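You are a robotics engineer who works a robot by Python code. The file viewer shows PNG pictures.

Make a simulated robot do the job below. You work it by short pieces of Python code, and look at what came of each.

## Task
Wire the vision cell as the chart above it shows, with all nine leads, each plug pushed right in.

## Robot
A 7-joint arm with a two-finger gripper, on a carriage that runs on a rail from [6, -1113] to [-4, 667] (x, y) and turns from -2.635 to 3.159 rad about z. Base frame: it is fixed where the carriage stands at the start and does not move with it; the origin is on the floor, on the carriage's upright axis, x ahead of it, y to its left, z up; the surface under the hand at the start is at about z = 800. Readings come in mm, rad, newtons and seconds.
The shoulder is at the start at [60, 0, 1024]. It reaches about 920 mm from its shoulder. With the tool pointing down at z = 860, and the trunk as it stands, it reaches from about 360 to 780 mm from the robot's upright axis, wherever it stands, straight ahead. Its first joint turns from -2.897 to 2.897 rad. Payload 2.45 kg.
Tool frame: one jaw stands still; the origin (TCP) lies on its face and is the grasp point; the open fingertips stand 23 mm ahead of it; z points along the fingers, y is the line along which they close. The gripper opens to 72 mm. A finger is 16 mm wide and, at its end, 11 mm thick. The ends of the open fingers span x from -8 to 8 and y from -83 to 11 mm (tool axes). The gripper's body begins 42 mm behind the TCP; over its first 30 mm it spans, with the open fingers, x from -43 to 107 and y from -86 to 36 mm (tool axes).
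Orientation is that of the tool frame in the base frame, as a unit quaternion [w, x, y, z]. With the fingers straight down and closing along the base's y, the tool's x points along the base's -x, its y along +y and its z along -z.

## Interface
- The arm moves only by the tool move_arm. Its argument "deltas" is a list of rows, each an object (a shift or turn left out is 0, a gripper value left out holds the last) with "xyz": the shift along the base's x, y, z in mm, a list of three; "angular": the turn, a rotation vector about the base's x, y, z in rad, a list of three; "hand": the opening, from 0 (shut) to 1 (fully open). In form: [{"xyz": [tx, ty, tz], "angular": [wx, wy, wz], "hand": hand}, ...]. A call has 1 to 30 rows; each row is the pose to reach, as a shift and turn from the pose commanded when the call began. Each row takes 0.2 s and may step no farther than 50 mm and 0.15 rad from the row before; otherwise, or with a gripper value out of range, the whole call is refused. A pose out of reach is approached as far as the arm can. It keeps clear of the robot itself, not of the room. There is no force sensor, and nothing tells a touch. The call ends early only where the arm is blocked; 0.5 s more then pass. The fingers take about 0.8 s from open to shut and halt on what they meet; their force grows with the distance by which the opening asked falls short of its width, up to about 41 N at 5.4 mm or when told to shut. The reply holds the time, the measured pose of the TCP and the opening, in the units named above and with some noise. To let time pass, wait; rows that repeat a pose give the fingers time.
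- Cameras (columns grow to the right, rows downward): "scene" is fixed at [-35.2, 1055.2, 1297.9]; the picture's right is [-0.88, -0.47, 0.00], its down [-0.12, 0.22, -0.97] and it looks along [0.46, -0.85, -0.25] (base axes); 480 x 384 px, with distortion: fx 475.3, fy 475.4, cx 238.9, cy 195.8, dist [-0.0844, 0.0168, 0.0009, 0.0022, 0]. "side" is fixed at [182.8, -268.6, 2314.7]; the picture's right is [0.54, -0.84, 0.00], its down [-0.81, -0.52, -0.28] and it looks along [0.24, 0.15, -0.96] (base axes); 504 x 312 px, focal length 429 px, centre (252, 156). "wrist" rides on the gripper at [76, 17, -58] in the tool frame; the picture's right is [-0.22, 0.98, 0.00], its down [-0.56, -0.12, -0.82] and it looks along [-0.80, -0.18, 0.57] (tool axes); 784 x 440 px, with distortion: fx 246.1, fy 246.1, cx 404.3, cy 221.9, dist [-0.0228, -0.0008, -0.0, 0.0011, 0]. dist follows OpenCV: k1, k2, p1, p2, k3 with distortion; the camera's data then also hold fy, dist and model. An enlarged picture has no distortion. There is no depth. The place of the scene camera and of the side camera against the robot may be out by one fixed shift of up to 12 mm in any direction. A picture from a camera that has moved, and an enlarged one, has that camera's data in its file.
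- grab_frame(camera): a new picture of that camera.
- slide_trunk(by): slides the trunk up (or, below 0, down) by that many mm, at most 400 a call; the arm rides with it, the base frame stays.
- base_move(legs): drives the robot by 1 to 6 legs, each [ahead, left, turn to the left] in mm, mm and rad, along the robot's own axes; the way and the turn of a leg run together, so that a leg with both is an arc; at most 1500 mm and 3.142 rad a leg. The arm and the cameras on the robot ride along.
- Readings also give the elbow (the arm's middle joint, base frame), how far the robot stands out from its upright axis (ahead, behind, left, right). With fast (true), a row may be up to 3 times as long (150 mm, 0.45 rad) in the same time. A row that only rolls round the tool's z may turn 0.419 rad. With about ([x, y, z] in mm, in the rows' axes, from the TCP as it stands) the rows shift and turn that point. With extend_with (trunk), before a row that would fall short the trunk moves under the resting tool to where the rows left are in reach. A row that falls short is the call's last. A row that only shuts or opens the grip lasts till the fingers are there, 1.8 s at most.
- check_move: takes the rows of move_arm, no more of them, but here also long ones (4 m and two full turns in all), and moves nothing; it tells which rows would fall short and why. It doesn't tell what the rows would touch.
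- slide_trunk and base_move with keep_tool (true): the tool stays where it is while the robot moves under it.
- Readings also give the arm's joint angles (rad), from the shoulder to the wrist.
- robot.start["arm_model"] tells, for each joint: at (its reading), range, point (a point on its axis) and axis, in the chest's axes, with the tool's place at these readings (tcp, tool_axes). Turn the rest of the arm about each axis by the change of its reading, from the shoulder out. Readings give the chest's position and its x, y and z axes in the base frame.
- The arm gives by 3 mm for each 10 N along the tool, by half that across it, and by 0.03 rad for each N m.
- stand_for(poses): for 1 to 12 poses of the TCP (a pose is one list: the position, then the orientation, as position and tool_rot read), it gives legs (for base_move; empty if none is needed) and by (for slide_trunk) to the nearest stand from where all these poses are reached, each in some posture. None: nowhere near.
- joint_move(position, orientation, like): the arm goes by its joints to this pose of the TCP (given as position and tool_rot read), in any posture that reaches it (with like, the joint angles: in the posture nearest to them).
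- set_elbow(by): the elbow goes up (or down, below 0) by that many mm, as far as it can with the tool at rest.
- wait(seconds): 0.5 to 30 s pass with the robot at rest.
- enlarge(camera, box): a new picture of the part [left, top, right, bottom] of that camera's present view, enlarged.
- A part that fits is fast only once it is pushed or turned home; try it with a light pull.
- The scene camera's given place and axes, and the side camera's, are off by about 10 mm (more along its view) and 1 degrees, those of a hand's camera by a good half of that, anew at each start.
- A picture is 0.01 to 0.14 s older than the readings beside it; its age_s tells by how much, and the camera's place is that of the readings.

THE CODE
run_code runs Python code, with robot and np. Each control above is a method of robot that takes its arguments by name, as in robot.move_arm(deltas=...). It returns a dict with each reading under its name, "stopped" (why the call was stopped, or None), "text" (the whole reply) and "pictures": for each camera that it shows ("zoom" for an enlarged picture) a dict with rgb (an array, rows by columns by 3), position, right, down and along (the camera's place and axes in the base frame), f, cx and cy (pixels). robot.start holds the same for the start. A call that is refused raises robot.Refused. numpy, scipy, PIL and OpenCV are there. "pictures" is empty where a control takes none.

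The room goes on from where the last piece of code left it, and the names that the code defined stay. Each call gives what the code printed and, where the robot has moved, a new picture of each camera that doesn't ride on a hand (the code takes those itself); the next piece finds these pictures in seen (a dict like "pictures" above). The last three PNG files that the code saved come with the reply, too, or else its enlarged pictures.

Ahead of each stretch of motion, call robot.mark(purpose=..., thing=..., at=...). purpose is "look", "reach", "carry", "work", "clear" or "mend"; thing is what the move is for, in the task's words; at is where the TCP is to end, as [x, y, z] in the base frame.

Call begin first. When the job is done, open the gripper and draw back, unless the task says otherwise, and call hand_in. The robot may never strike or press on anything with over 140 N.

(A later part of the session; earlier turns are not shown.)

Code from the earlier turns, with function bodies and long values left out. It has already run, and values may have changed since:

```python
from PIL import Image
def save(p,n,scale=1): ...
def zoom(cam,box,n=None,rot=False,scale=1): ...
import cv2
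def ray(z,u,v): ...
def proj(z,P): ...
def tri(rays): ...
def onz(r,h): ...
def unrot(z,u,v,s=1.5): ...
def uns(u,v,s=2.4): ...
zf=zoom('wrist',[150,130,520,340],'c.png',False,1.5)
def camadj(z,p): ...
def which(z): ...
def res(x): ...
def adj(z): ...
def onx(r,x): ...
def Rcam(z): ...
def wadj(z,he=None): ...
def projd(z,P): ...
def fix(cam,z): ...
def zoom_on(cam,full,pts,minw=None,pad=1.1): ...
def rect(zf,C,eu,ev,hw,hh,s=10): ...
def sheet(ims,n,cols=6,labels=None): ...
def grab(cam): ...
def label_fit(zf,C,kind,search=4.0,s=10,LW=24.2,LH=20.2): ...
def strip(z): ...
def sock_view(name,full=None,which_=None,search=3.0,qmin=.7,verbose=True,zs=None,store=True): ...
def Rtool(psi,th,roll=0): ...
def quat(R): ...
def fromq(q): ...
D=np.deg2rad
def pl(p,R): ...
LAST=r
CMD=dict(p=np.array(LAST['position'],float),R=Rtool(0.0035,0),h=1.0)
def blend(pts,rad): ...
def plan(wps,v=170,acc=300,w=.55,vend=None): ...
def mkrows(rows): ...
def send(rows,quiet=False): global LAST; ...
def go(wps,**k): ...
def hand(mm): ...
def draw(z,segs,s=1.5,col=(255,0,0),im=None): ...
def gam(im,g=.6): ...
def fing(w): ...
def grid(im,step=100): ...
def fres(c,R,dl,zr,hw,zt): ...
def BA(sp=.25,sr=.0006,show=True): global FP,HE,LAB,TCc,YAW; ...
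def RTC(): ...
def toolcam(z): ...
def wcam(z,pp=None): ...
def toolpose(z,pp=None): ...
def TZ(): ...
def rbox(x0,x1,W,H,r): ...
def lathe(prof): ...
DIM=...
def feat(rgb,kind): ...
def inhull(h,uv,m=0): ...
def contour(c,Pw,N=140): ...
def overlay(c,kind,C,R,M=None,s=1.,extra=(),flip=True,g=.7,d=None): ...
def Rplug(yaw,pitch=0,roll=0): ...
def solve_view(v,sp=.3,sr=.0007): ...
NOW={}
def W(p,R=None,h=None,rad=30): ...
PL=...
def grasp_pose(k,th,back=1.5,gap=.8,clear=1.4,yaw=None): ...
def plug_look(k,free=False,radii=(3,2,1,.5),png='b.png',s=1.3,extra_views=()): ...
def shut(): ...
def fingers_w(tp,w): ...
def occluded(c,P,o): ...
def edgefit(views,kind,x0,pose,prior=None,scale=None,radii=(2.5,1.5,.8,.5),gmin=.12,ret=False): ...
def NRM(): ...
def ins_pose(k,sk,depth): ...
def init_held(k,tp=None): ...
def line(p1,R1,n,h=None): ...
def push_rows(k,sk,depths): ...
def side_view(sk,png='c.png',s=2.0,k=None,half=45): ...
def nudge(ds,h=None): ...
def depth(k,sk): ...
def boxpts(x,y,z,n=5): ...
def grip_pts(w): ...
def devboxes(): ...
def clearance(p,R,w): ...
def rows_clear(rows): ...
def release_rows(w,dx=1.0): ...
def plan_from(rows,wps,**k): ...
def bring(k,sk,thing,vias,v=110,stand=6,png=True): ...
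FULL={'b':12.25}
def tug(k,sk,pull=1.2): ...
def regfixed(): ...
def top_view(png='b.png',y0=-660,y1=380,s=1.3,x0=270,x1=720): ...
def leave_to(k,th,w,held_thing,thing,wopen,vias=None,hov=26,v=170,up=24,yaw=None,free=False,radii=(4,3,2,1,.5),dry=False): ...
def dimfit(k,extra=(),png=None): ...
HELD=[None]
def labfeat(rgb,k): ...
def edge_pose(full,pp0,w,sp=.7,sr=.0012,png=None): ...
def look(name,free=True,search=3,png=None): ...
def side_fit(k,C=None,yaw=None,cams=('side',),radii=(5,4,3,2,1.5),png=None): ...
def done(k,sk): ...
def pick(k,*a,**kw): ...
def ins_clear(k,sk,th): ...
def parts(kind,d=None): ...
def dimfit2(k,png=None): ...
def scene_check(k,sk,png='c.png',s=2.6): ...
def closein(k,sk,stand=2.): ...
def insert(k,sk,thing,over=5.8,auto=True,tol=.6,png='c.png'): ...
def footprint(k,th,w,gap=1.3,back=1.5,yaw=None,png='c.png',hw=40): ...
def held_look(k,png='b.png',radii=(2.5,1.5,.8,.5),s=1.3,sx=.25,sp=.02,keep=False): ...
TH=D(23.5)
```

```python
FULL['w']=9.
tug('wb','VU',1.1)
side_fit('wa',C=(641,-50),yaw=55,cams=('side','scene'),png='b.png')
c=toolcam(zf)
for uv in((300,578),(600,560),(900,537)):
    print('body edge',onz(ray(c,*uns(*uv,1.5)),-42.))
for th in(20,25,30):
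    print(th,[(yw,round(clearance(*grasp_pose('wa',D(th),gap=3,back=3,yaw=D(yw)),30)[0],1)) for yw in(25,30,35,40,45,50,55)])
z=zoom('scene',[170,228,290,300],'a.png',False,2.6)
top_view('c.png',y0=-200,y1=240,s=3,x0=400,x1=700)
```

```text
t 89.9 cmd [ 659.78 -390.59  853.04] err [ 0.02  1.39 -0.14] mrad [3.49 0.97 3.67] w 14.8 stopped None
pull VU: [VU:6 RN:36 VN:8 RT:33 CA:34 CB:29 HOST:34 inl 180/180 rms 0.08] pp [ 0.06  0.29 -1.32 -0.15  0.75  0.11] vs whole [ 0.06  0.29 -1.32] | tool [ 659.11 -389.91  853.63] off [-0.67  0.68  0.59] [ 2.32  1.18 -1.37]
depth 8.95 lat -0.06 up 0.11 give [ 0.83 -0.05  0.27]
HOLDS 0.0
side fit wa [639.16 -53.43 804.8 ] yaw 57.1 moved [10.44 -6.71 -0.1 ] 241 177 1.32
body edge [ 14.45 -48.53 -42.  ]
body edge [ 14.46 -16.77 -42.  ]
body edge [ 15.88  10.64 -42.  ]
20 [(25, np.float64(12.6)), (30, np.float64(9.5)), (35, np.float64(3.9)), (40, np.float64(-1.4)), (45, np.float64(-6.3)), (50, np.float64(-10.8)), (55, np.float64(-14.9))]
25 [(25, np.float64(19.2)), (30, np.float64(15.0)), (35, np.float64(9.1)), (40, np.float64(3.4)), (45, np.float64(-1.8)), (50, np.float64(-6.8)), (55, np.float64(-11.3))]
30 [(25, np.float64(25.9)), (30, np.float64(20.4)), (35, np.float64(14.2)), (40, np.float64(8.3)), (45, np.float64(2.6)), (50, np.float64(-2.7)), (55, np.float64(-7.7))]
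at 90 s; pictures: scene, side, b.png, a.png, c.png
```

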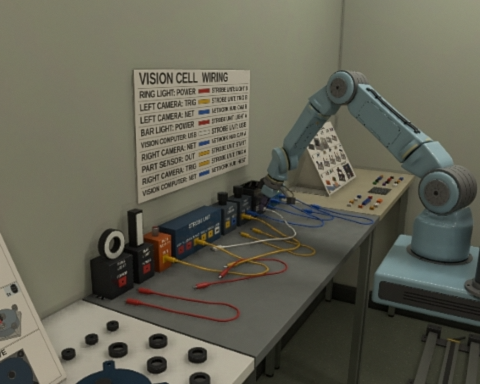

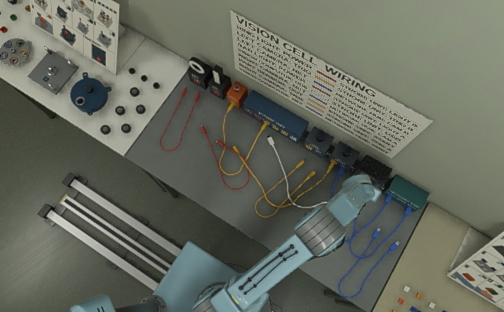

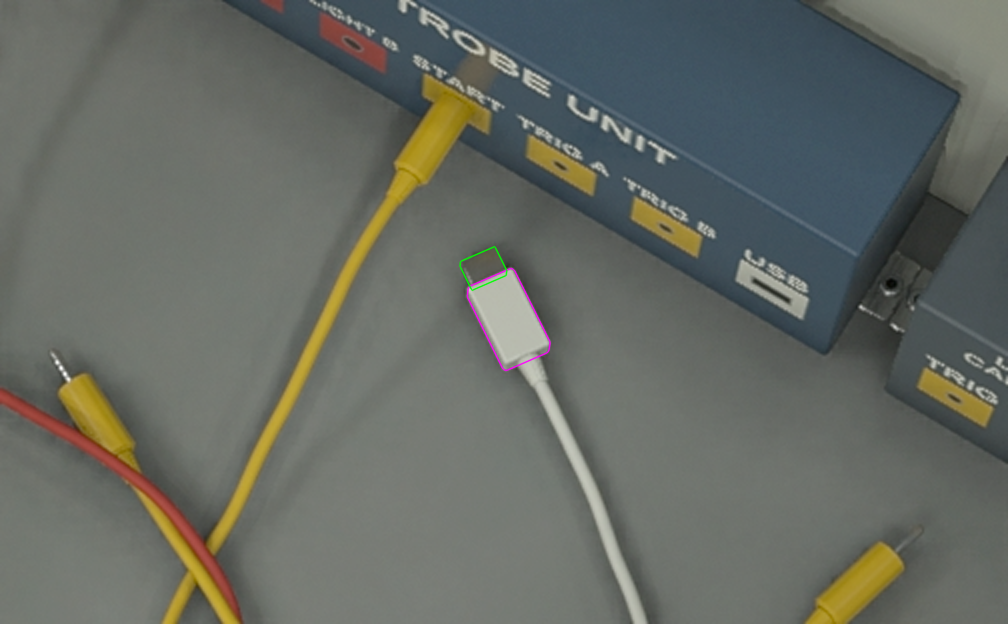

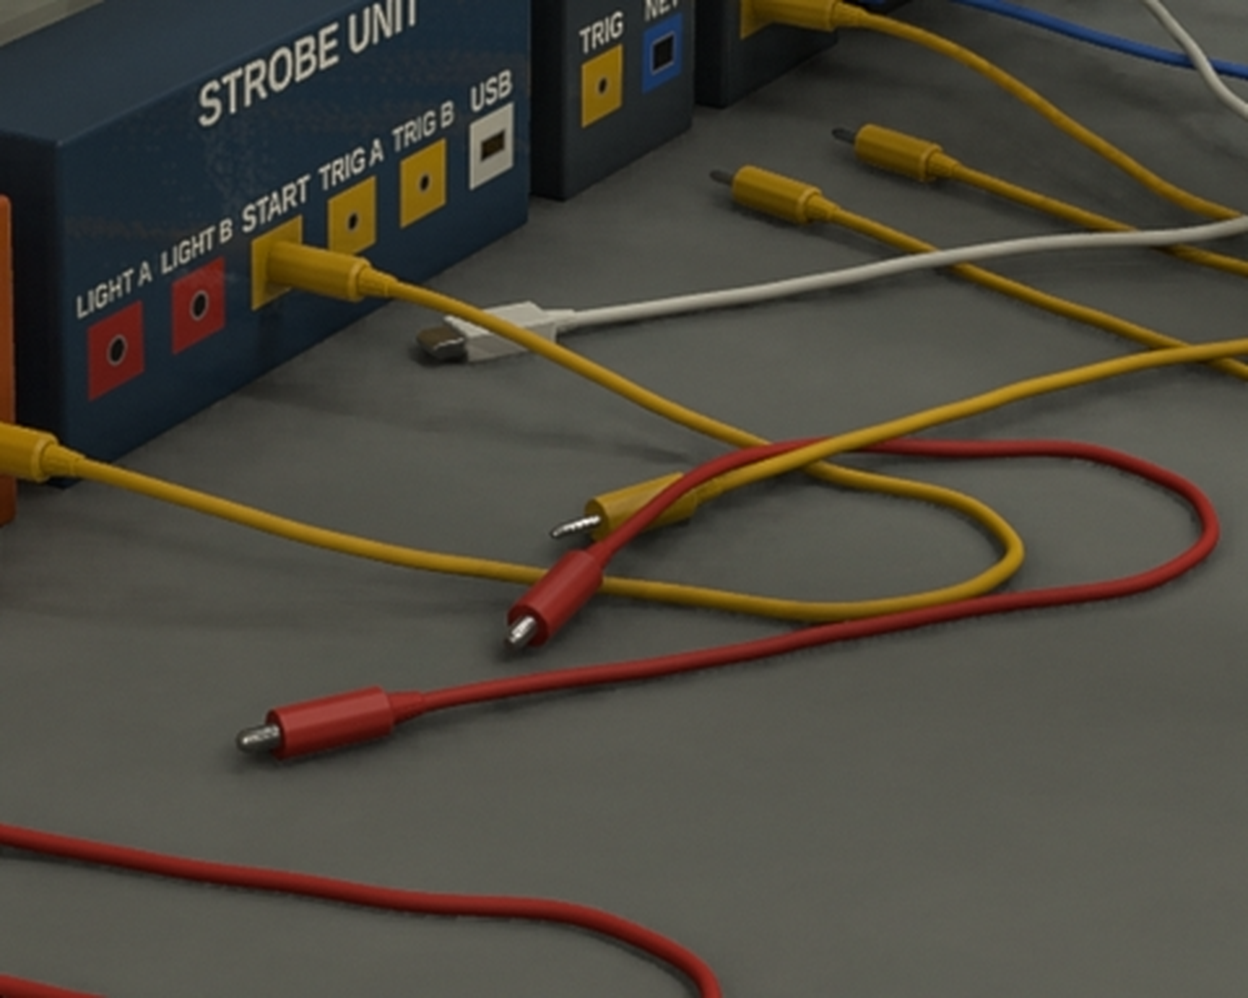

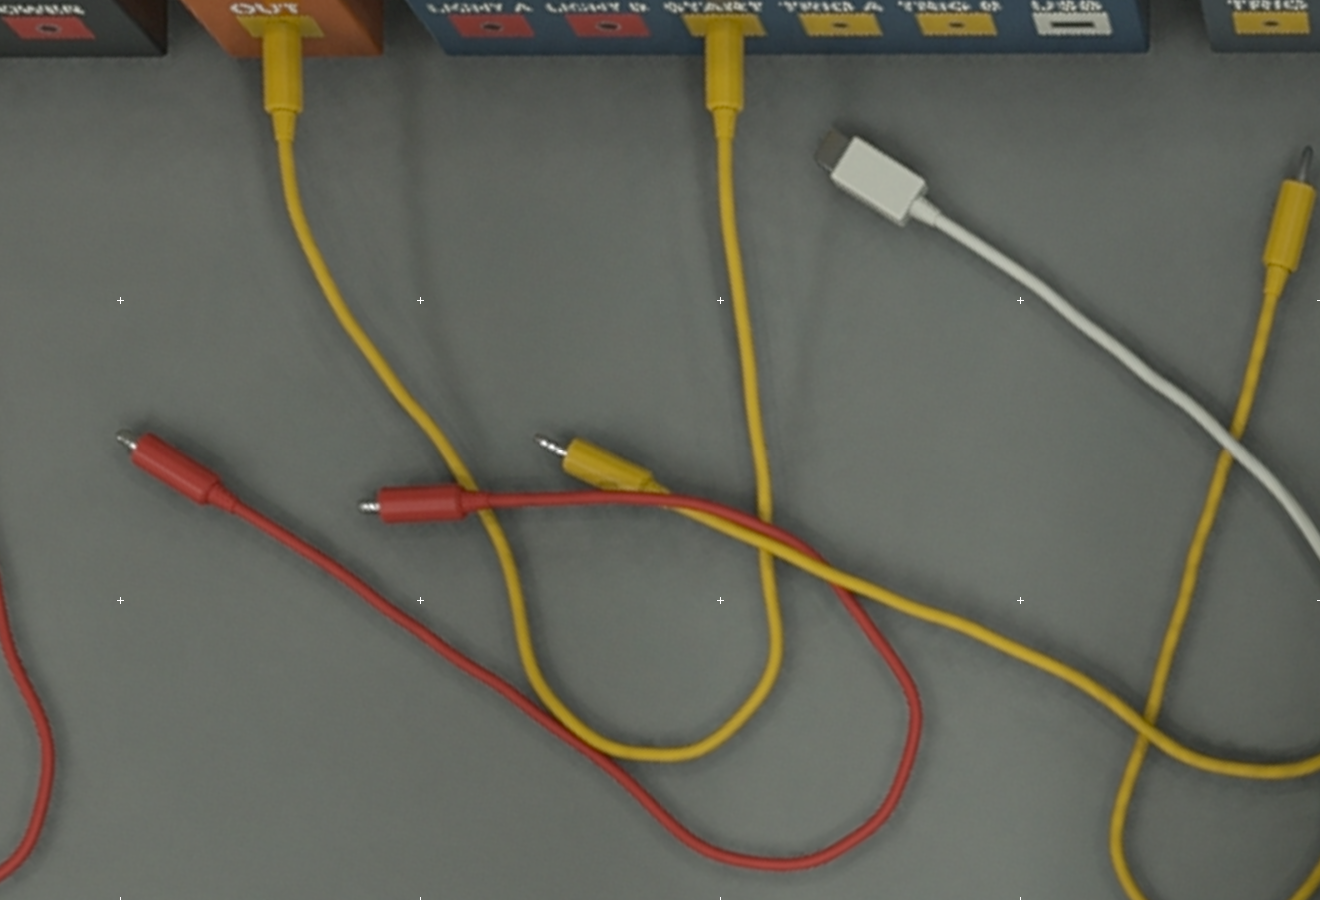

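```python
def grip_pts(w):
    return np.concatenate([boxpts((-8,8),(0,13),(-42,23)),boxpts((-8,8),(-w-13,-w),(-42,23)),boxpts((-21,21),(-86,36),(-80,-42),13),boxpts((-43,-22),(-52,5),(-88,-45),9),boxpts((-30,30),(-30,30),(-220,-80))])
done('wb','VU');TH=D(30)
print(clearance(*grasp_pose('wa',TH,gap=3.2,back=2.5,yaw=D(44)),26))
leave_to('wa',TH,26,'white plug in VISION COMPUTER: USB','other plug of the white lead, for STROBE UNIT: USB',21,v=190,up=26,yaw=D(44),hov=28,vias=lambda p,R:[W([630,-330,888],None,None,30)])
footprint('wa',TH,26,gap=3.2,back=2.5,yaw=D(44))
print(clearance(*grasp_pose('wa',TH,gap=3.2,back=2.5,yaw=D(44)),26))
```

```text
(np.float64(4.228723289702771), np.float64(17.69165124598851))
17 clear [ 6.04 45.69]
t 94.2 cmd [620.42 -61.25 853.29] err [-0.52 -0.05 -0.19] mrad [-2.05 -2.26 -2.95] w 25.8 stopped None
hover wa: [SUSB:56 TB:24 LT:42 TA:42 LB:31 LA:56 out:45 bar:30 inl 326/326 rms 0.15] pp [-1.41  1.19 -0.11  0.31  0.16  0.23] vs whole [-0.15  0.05  0.04] | tool [619.71 -61.27 853.58] off [-0.71 -0.02  0.29] [-2.26 -3.32 -0.98]
wa C [640.04 -52.3  804.82] moved [0.88 1.13 0.02] ypr [57.27 -0.17  0.4 ] n 116 115 rms 0.49
(np.float64(3.330932989316466), np.float64(17.69165124598851))
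at 94 s; pictures: scene, side, a.png, b.png, c.png
```

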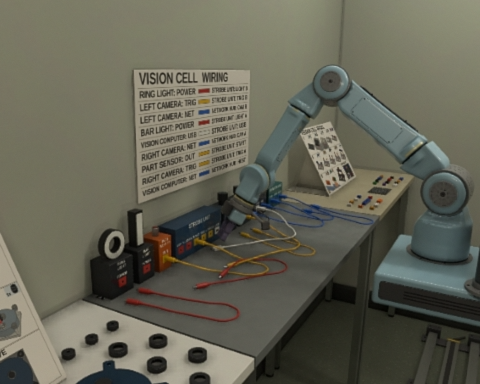

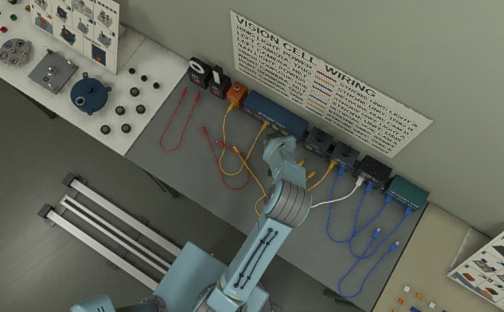

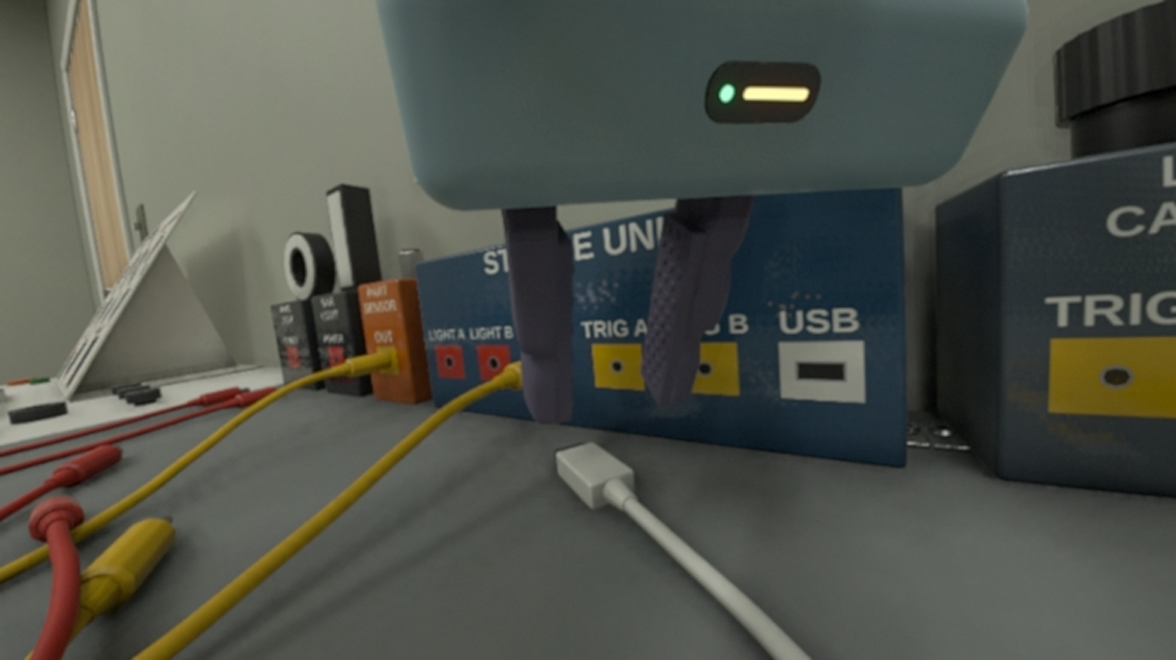

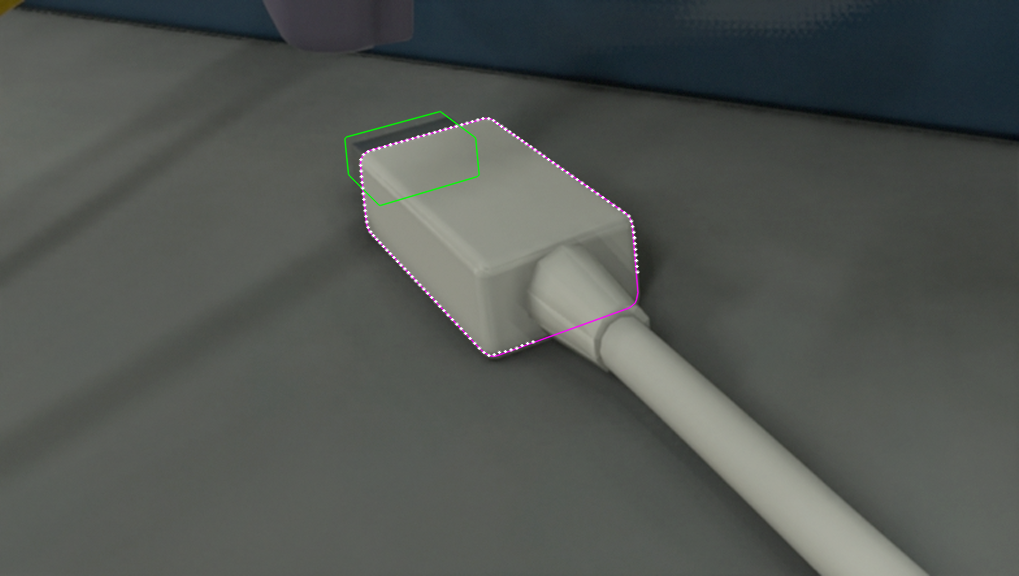

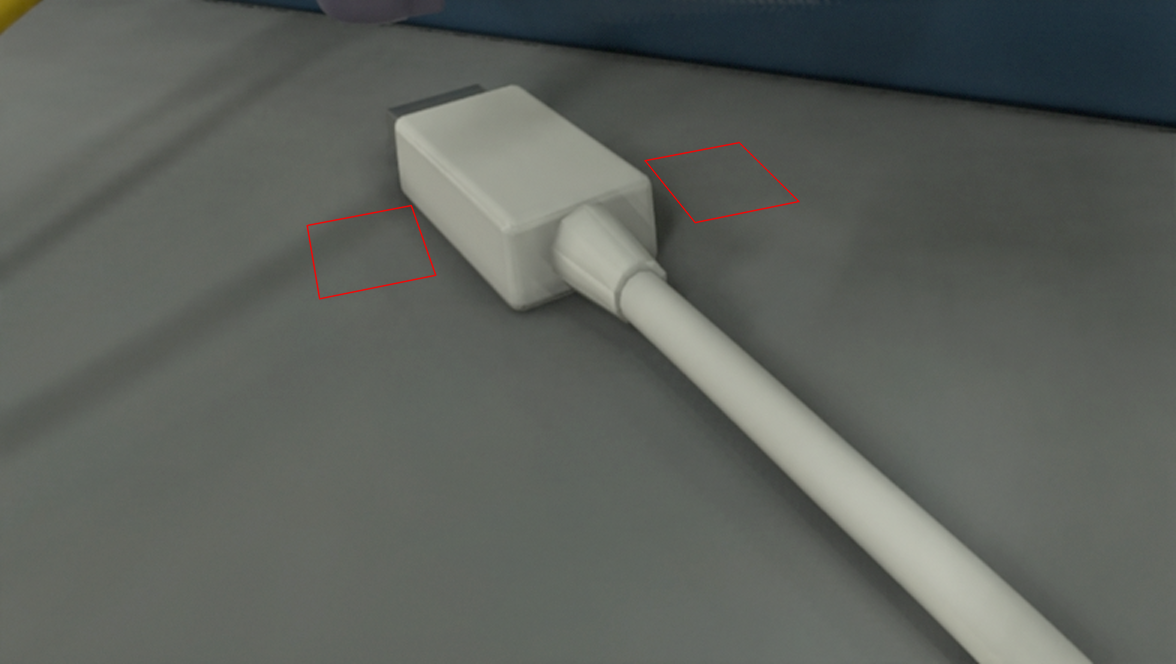

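```python
pick('wa',TH,26,gap=3.2,clear=1.0,back=2.2,yaw=D(44))
held_look('wa',sx=1.5);
Image.fromarray(cv2.resize(gam(NOW['full']['rgb'],.8),None,fx=1.5,fy=1.5,interpolation=cv2.INTER_CUBIC)[::-1,::-1]).save('a.png')
```

```text
clear [ 3.   17.29]
t 96.1 cmd [623.3  -54.25 824.92] err [-0.9   0.85  1.18] mrad [ 1.75 -1.53 -1.81] w 14.9 stopped None
grip wa: [SUSB:56 TB:39 TA:19 LT:30 LB:18 LA:32 out:45 bar:21 inl 260/260 rms 0.16] pp [-0.02  0.74 -0.32  0.48  0.07 -0.29] vs whole [0.01 0.06 0.  ] | tool [622.34 -54.34 826.7 ] off [-0.96 -0.1   1.77] [ 2.75 -1.27 -2.17]
g0 [-1.3  -7.45 25.98] tips over table 2.5
wa held g [-1.27 -7.49 25.48] shift [-0.28 -0.04  0.41] deg [ 0.18 -0.16  0.22] n 71 67 rms 1.06 | ypr [44.12 -0.41  0.51] tip [653.97 -34.02 805.09]
at 96 s; pictures: scene, side, b.png, a.png
```

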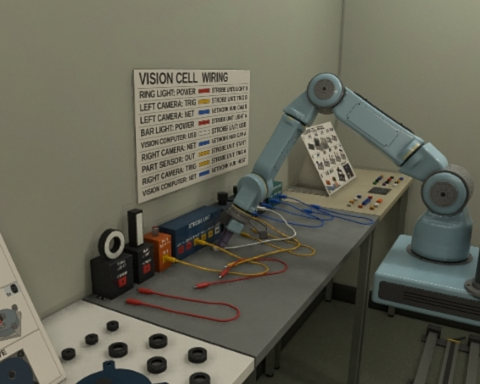

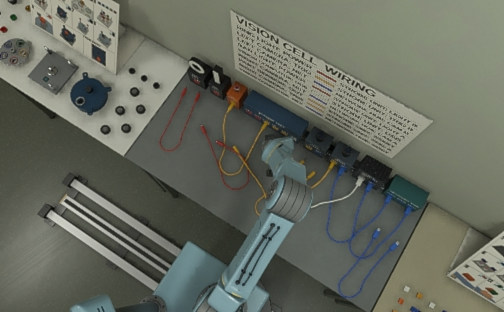

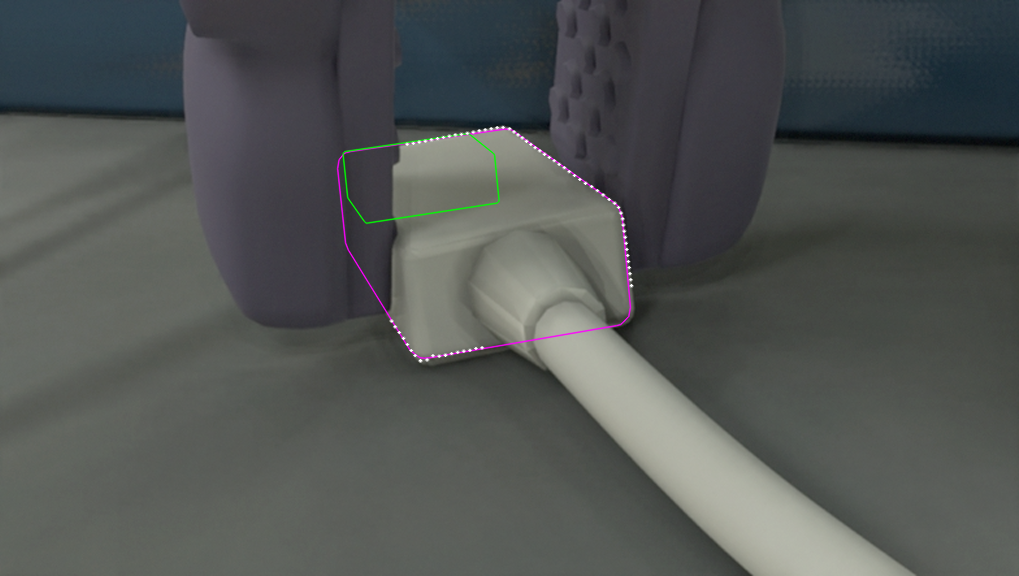

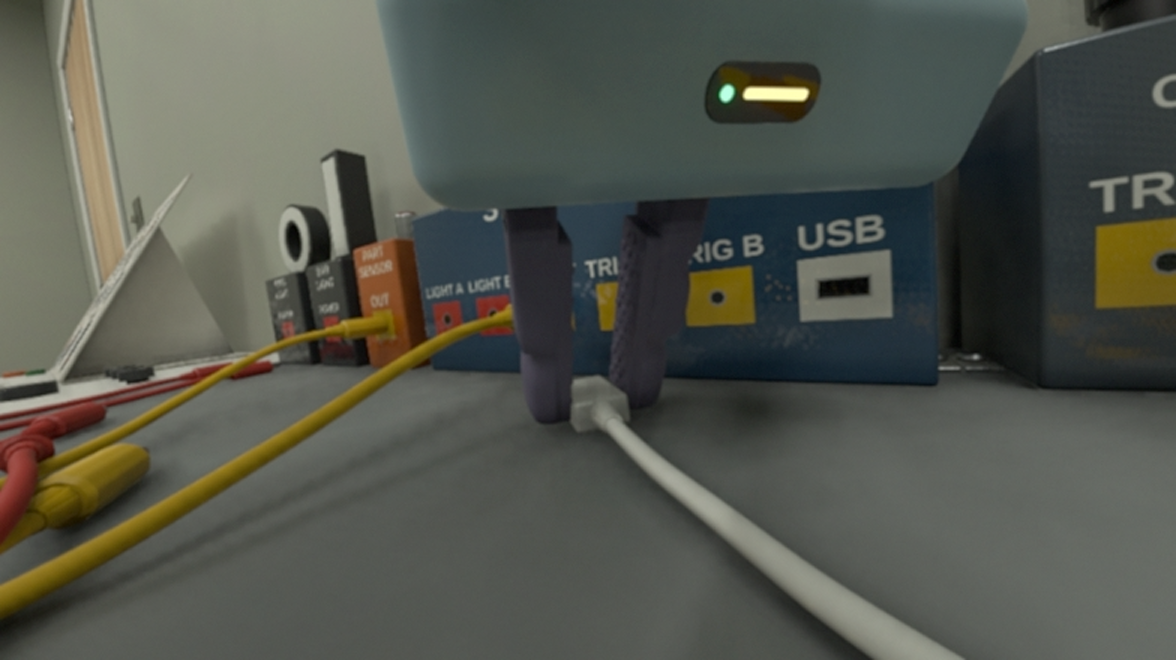

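```python
held_look('wa',png=None,keep=True,sx=.8)
bring('wa','SUSB','white lead to STROBE UNIT: USB',lambda p,R:[(CMD['p']+[-6,-6,22],Rtool(D(36),TH),None,16)],v=100,stand=4.5)
scene_check('wa','SUSB');
```

```text
wa held g [-1.28 -7.49 25.5 ] shift [-0.26 -0.04  0.41] deg [ 0.18 -0.17  0.22] n 71 67 rms 1.06 | ypr [44.12 -0.41  0.51] tip [653.99 -34.01 805.08]
11 clear [ 4.84 19.91]
t 98.8 cmd [ 642.45 -111.95  853.29] err [-0.85  1.55  0.61] mrad [-2.2  -4.58 -3.65] w 14.9 stopped None
pre SUSB: [TB:56 SUSB:10 TA:56 START:38 LT:56 LB:33 LN:56 LA:27 RT:37 inl 369/369 rms 0.14] pp [ 0.99 -0.34  0.19  0.16 -0.03 -0.18] vs whole [0.03 0.01 0.01] | tool [ 641.78 -111.23  853.44] off [-0.66  0.73  0.15] [-2.72 -5.29 -1.58]
wa held g [-0.84 -7.45 25.34] shift [-0.59  0.    0.02] deg [ 0.17  0.48 -0.82] n 71 70 rms 0.92 | ypr [ 0.23  0.64 -1.08] tip [ 678.43 -118.66  832.36]
tip - socket [-4.88  0.74  0.06]
scene shift [[0.5, 0.8]] px/mm 1.94
at 99 s; pictures: scene, side, a.png, b.png, c.png
```

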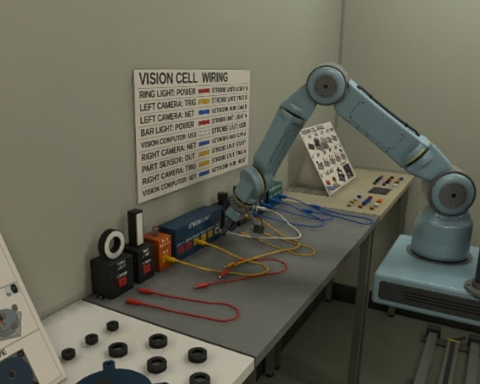

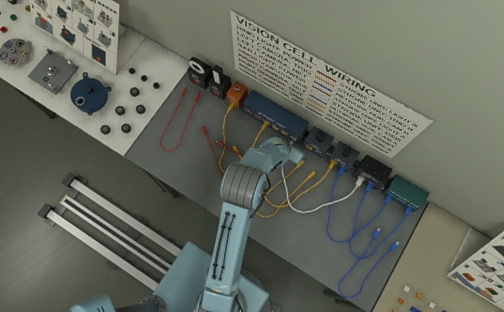

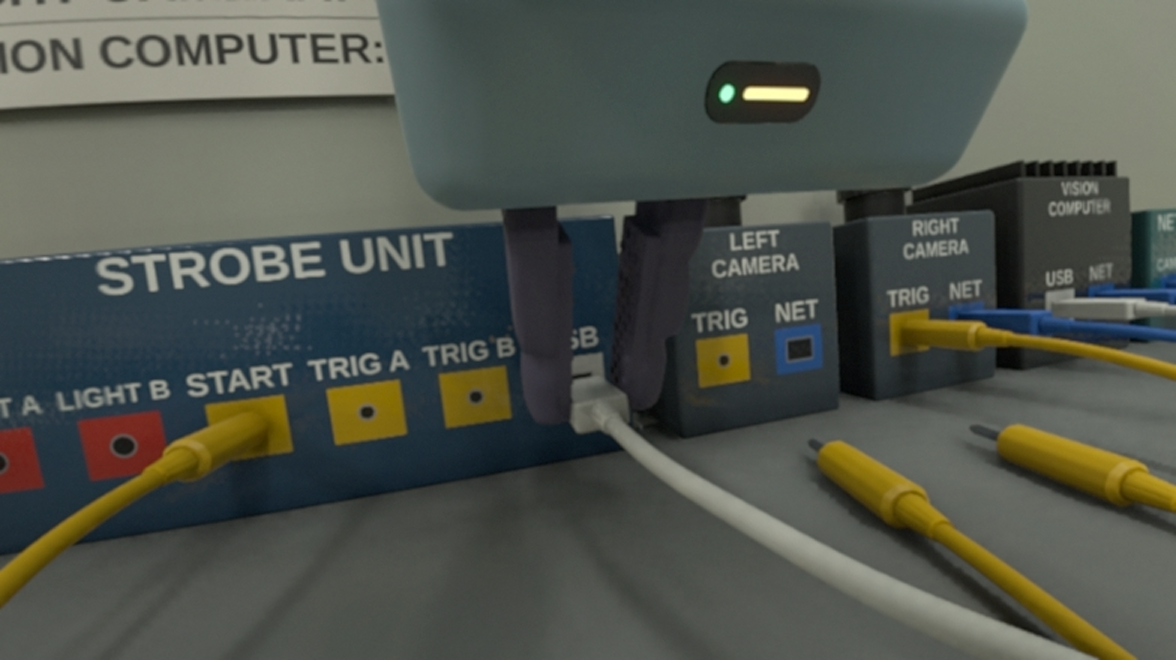

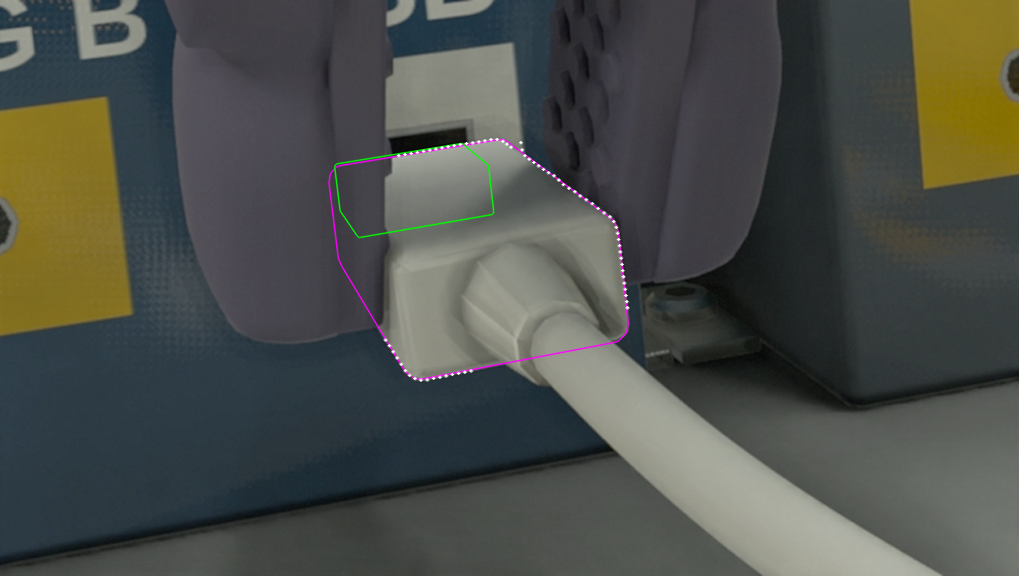

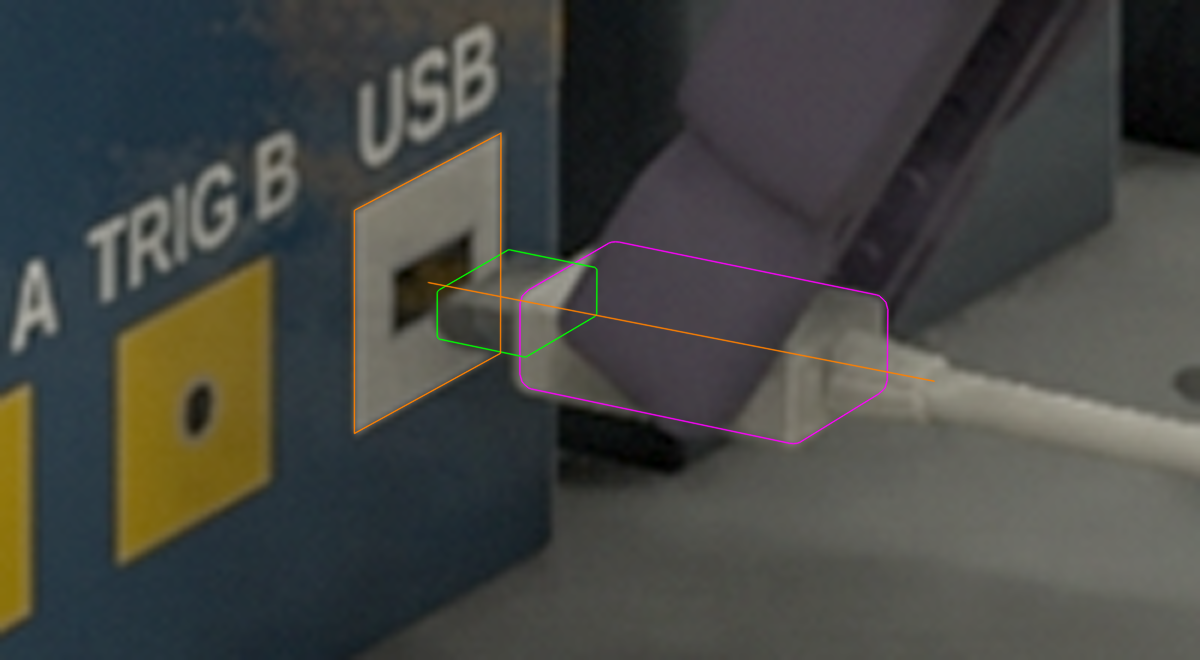

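```python
q=PL['wa'];q['g']=q['g']+q['Rg'][:,0]*.5;q['Rg']=q['Rg']@Rplug(0,D(-.2),D(.4))
insert('wa','SUSB','white plug into STROBE UNIT: USB',over=5.3)
held_look('wa',png=None,sx=1)
top_view('b.png',y0=-450,y1=330,s=1.7)
```

```text
t 100.3 cmd [ 661.28 -112.9   853.67] err [-5.38  2.    0.63] mrad [ 2.49  6.18 -4.1 ] w 14.9 stopped None
in SUSB: [TB:56 SUSB:6 TA:56 START:37 LT:56 LB:34 LN:56 RT:36 RN:21 inl 358/358 rms 0.13] pp [ 1.29 -1.45 -0.3   0.61 -0.2   1.5 ] vs whole [-0.07 -0.17 -0.  ] | tool [ 655.62 -112.59  854.35] off [-5.67  0.31  0.68] [ 2.85  7.21 -3.08]
depth 9.10 lat -0.39 up -0.11 give [-5.   -0.41  0.52]
t 100.9 cmd [ 655.08 -112.93  853.67] err [0.52 1.93 0.23] mrad [ 2.   -6.45 -2.23] w 14.9 stopped None
pull SUSB: [TB:56 SUSB:6 TA:56 LT:56 START:38 LN:56 LB:34 RT:36 RN:21 inl 359/359 rms 0.16] pp [ 0.42  0.38 -0.01 -0.78  0.48 -1.  ] vs whole [0.06 0.08 0.04] | tool [ 655.42 -112.51  853.96] off [0.34 0.43 0.28] [ 1.04 -5.62 -3.15]
depth 9.18 lat -0.35 up -0.02 give [ 1.   -0.3   0.13]
HOLDS 0.08
wa held g [-0.66 -7.38 25.2 ] shift [-0.82  0.07  0.05] deg [ 0.12  0.4  -0.82] n 69 66 rms 0.62 | ypr [ 0.13  0.14 -0.18] tip [ 691.67 -119.59  832.49]
at 101 s; pictures: scene, side, c.png, b.png
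```

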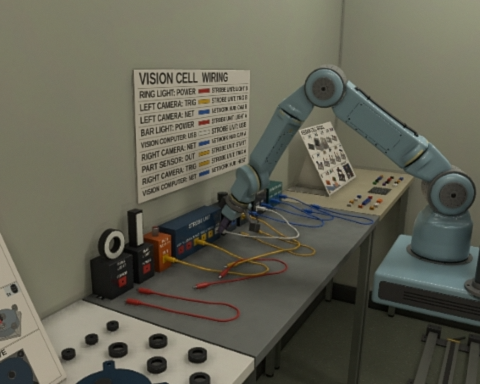

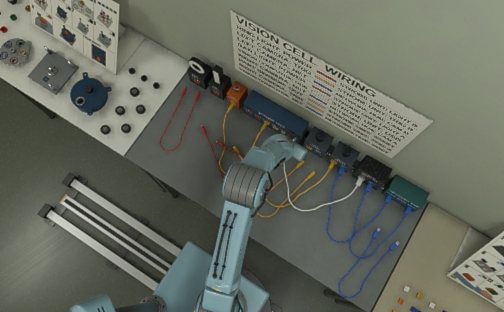

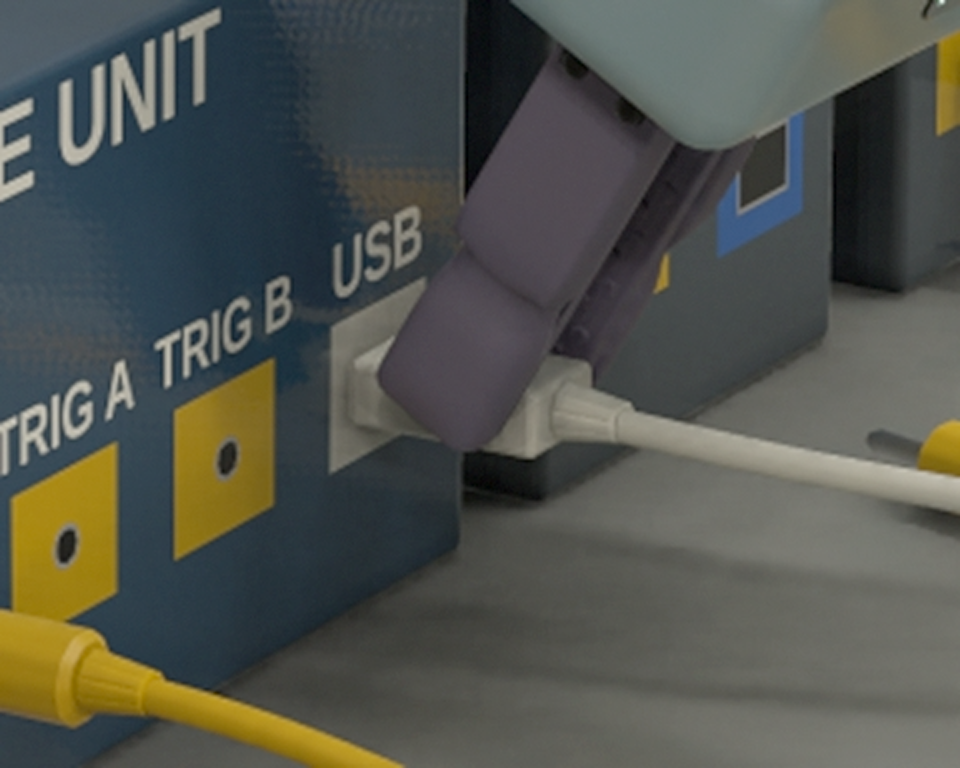

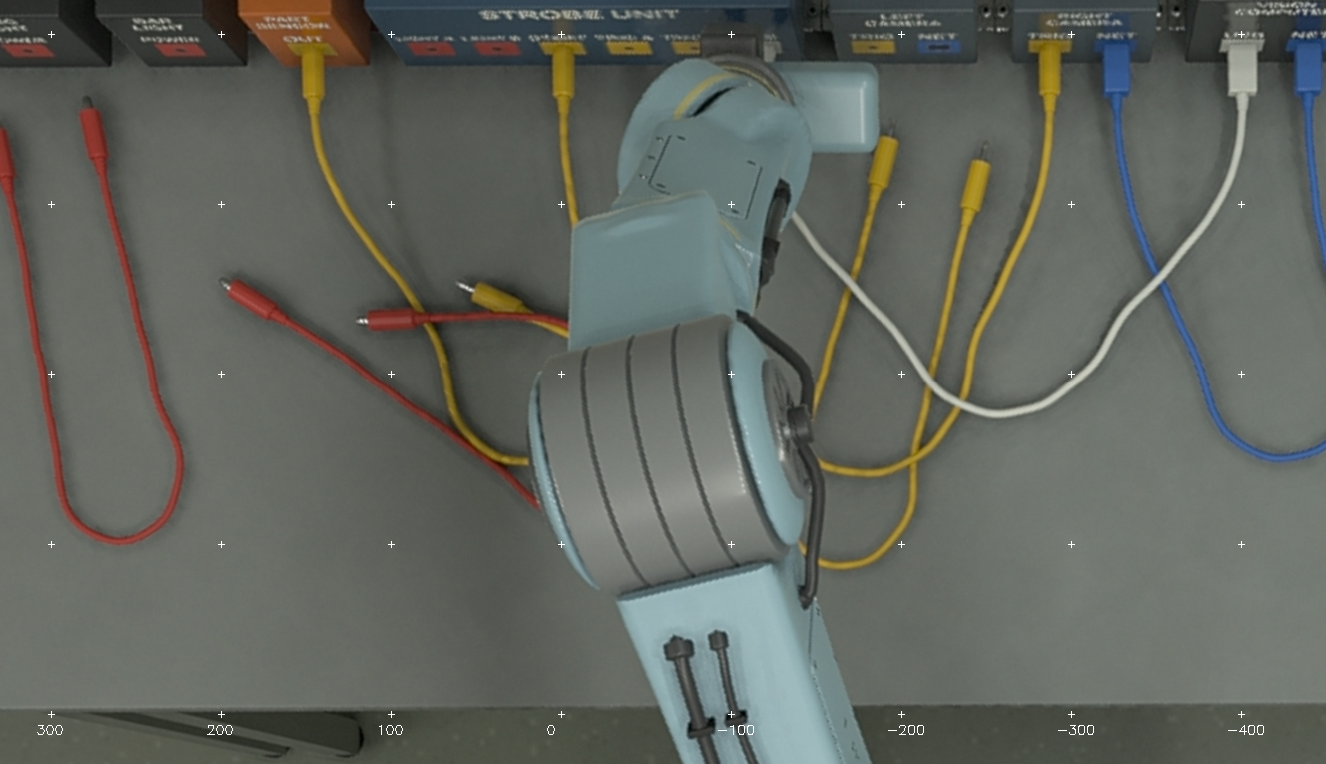

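```python
side_fit('r2b',C=(531,98),yaw=92,cams=('side','scene'),png='c.png');side_fit('r2a',C=(543,180),yaw=57,cams=('side','scene'));side_fit('y2a',C=(544,36),yaw=65,cams=('side',))
done('wa','SUSB');TH=D(15)
rows=leave_to('r2b',TH,21,'white plug in STROBE UNIT: USB','red lead for STROBE UNIT: LIGHT A',21,v=170,up=26,free=True,dry=True)
print(robot.check_move(deltas=mkrows(rows))['text'],LAST['joint angles'])
leave_to('r2b',TH,21,'white plug in STROBE UNIT: USB','red lead for STROBE UNIT: LIGHT A',21,v=170,up=26,free=True)
print(LAST['joint angles'],LAST['elbow'])
footprint('r2b',TH,20,gap=1.2,back=0)
```

```text
side fit r2b [532.01  98.13 806.3 ] yaw 95.5 moved [-10.59 -47.58   0.  ] 228 185 1.44
side fit r2a [542.36 180.23 806.3 ] yaw 58.5 moved [-21.36 -22.99   0.  ] 242 175 1.33
side fit y2a [542.22  36.51 806.3 ] yaw 65.4 moved [ 7.95 26.32  0.  ] 122 110 1.18
24 clear [ 9.35 45.55]
every row is in reach [-0.319, 0.822, -0.155, 1.81, 0.586, 0.0, -0.339]
24 clear [ 9.35 45.55]
t 106.2 cmd [526.36  86.87 851.83] err [-0.96  1.73 -1.23] mrad [3.77 0.53 1.75] w 20.6 stopped None
hover r2b: [LA:56 out:39 bar:56 ring:8 inl 159/159 rms 0.12] pp [-1.55 -2.08 -0.44 -0.05  0.44  0.27] vs whole [-0.03  0.02 -0.  ] | tool [525.57  86.09 852.17] off [-0.78 -0.78  0.34] [4.28 0.63 3.8 ]
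r2b C [532.4   99.74 807.1 ] moved [0.38 1.61 0.8 ] ypr [91.35 -7.5   0.  ] n 109 108 rms 0.77
[-0.3, 0.845, 0.305, 1.717, -0.103, 0.581, -1.356] [369.7, -112.9, 1265.9]
at 106 s; pictures: scene, side, a.png, b.png, c.png
```

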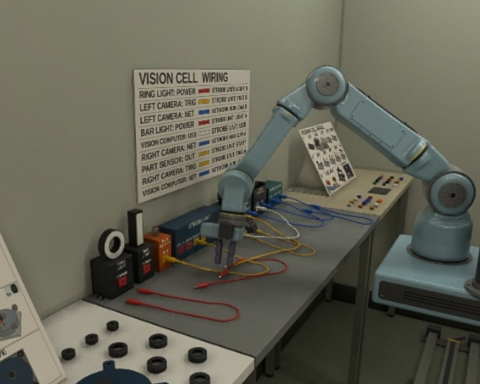

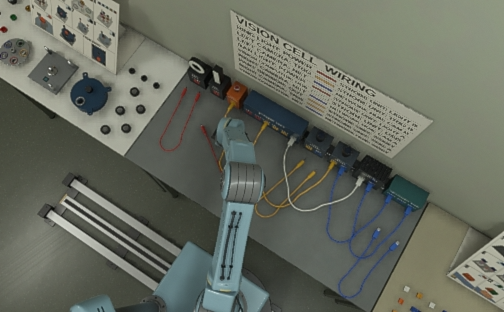

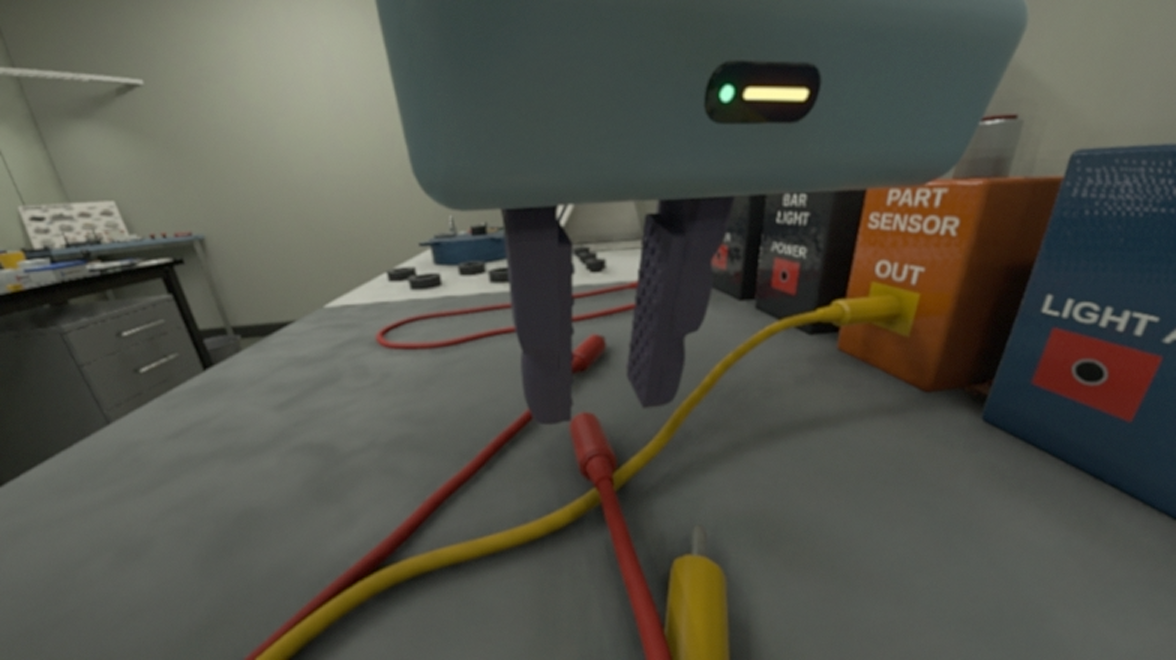

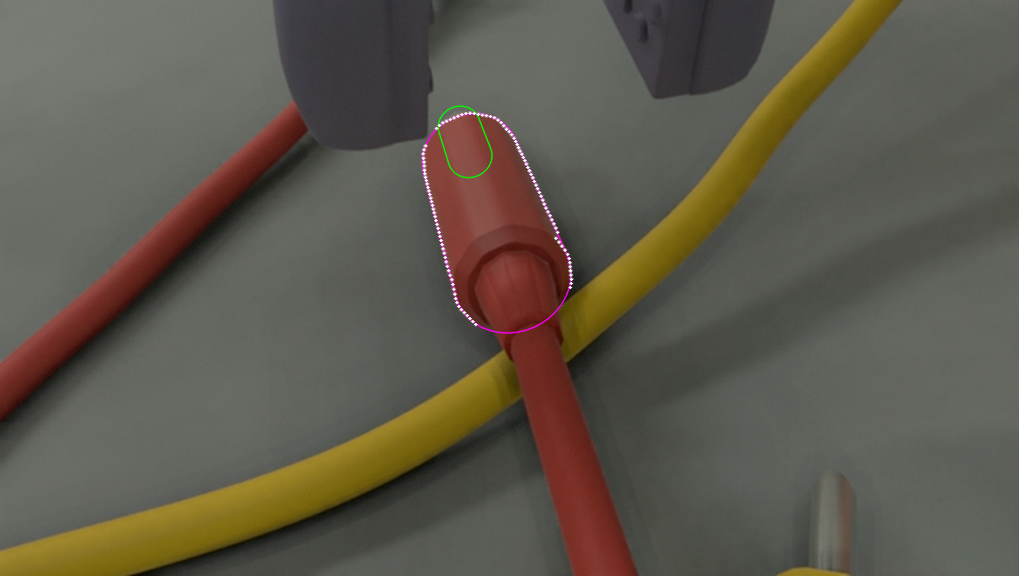

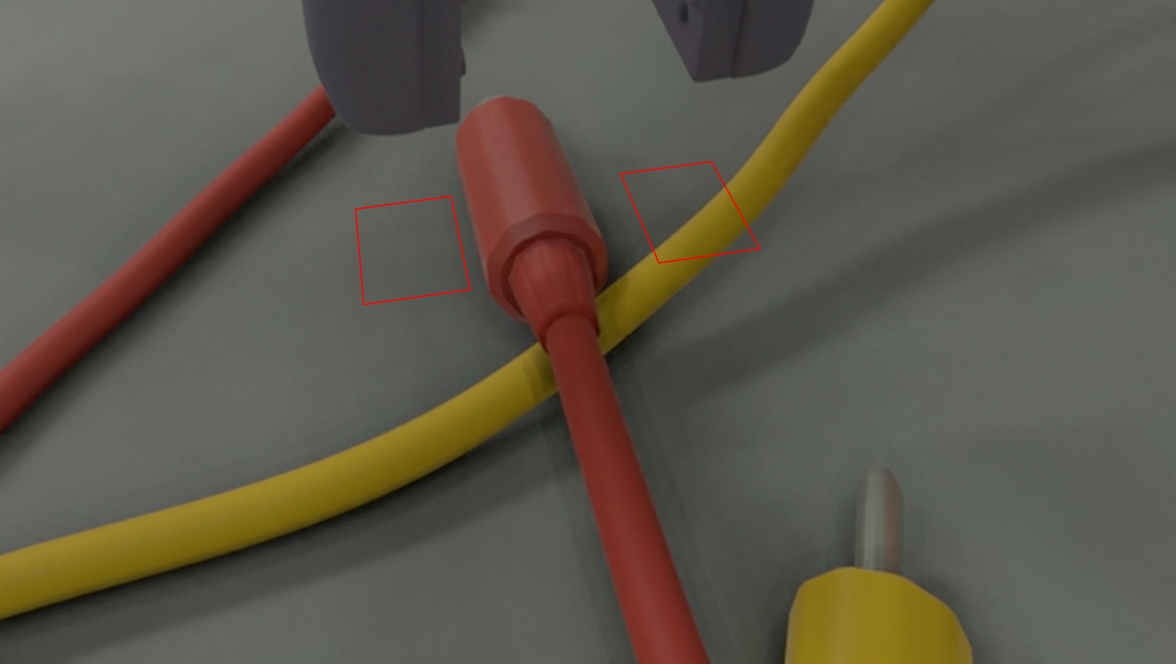

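```python
def plug_look_prop(k,png='b.png',radii=(2,1.5,1,.5)):
    """plug with one end on the table"""
    q=PL[k];kind=q['kind'];d=DIM[kind];c,occ=q['view']
    def pose(x): return np.array([x[0],x[1],TZ()+d['H']/2*np.cos(x[3])+13.2*abs(np.sin(x[3]))+x[4]]),Rplug(x[2],x[3]),d
    x,info=edgefit([(c,occ)],kind,[q['C'][0],q['C'][1],q['yaw'],q['pitch'],0],pose,prior=lambda x:[x[4]/.1],scale=[1,1,.05,.05,1],radii=radii)
    C,R,_=pose(x);print(k,'C',C,'moved',C-q['C'],'yp',np.rad2deg(x[2:4]),x[4],info['n'],info['inl'],'rms %.2f'%info['rms']);q.update(C=C,yaw=x[2],pitch=x[3])
    if png: Image.fromarray(np.ascontiguousarray(overlay(c,kind,C,R,info['M'][0],1.3))).save(png)
plug_look_prop('r2b',png=None)
def pick(k,th,w,gap=1.3,clear=1.5,yaw=None,back=1.5,slide=0):
    p,R=grasp_pose(k,th,gap=gap,clear=clear,yaw=yaw,back=back);a=-R[:,0]*[1,1,0];a/=np.linalg.norm(a)
    wps=[W(p+[0,0,14],R,hand(w),8),W(p,R,hand(w))] if not slide else [W(p+a*slide+[0,0,15],R,hand(w),8),W(p+a*slide+[0,0,.5],R,hand(w),4),W(p,R,hand(w))]
    rows=plan(wps,v=60 if not slide else 45,acc=120)
    rows.append((rows[-1][0],rows[-1][1],0.));print('clear',rows_clear(rows))
    send(rows);HELD[0]=None
    look('grip '+k,free=False);init_held(k);PL[k]['kept']=False;HELD[0]=k;print('g0',PL[k]['g0'],'tips over table %.1f'%((NOW['p']+NOW['R']@[8,0,23])[2]-TZ()))
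pick('r2b',TH,18,gap=1.3,clear=1.8,back=-.5,slide=9)
held_look('r2b',sx=1.,sp=.04,keep=True);
Image.fromarray(cv2.resize(gam(NOW['full']['rgb'],.8),None,fx=1.5,fy=1.5,interpolation=cv2.INTER_CUBIC)[::-1,::-1]).save('a.png')
```

```text
r2b C [532.27  98.77 807.83] moved [-0.12 -0.96  0.73] yp [91.26 -7.97] -0.23597599013519543 110 107 rms 0.87
clear [67.91 43.88]
t 108.5 cmd [525.86  94.92 826.05] err [-1.16  0.38  0.15] mrad [-3.53 -0.99  4.41] w 10.5 stopped None
grip r2b: [LA:47 out:41 bar:48 ring:30 inl 166/166 rms 0.11] pp [-0.99 -1.11 -1.44  0.19  0.78  0.29] vs whole [-0.45 -0.36  0.02] | tool [524.76  94.74 826.37] off [-1.09 -0.18  0.32] [-2.23 -0.76  3.87]
g0 [ 0.94 -5.25 18.92] tips over table 1.8
r2b held g [ 1.15 -5.25 17.92] shift [-0.58  0.    0.84] deg [ 0.18 -0.5  -0.  ] n 67 64 rms 0.94 | ypr [91.44 -8.48 -0.05] tip [529.36 122.   805.21]
at 109 s; pictures: scene, side, b.png, a.png
```

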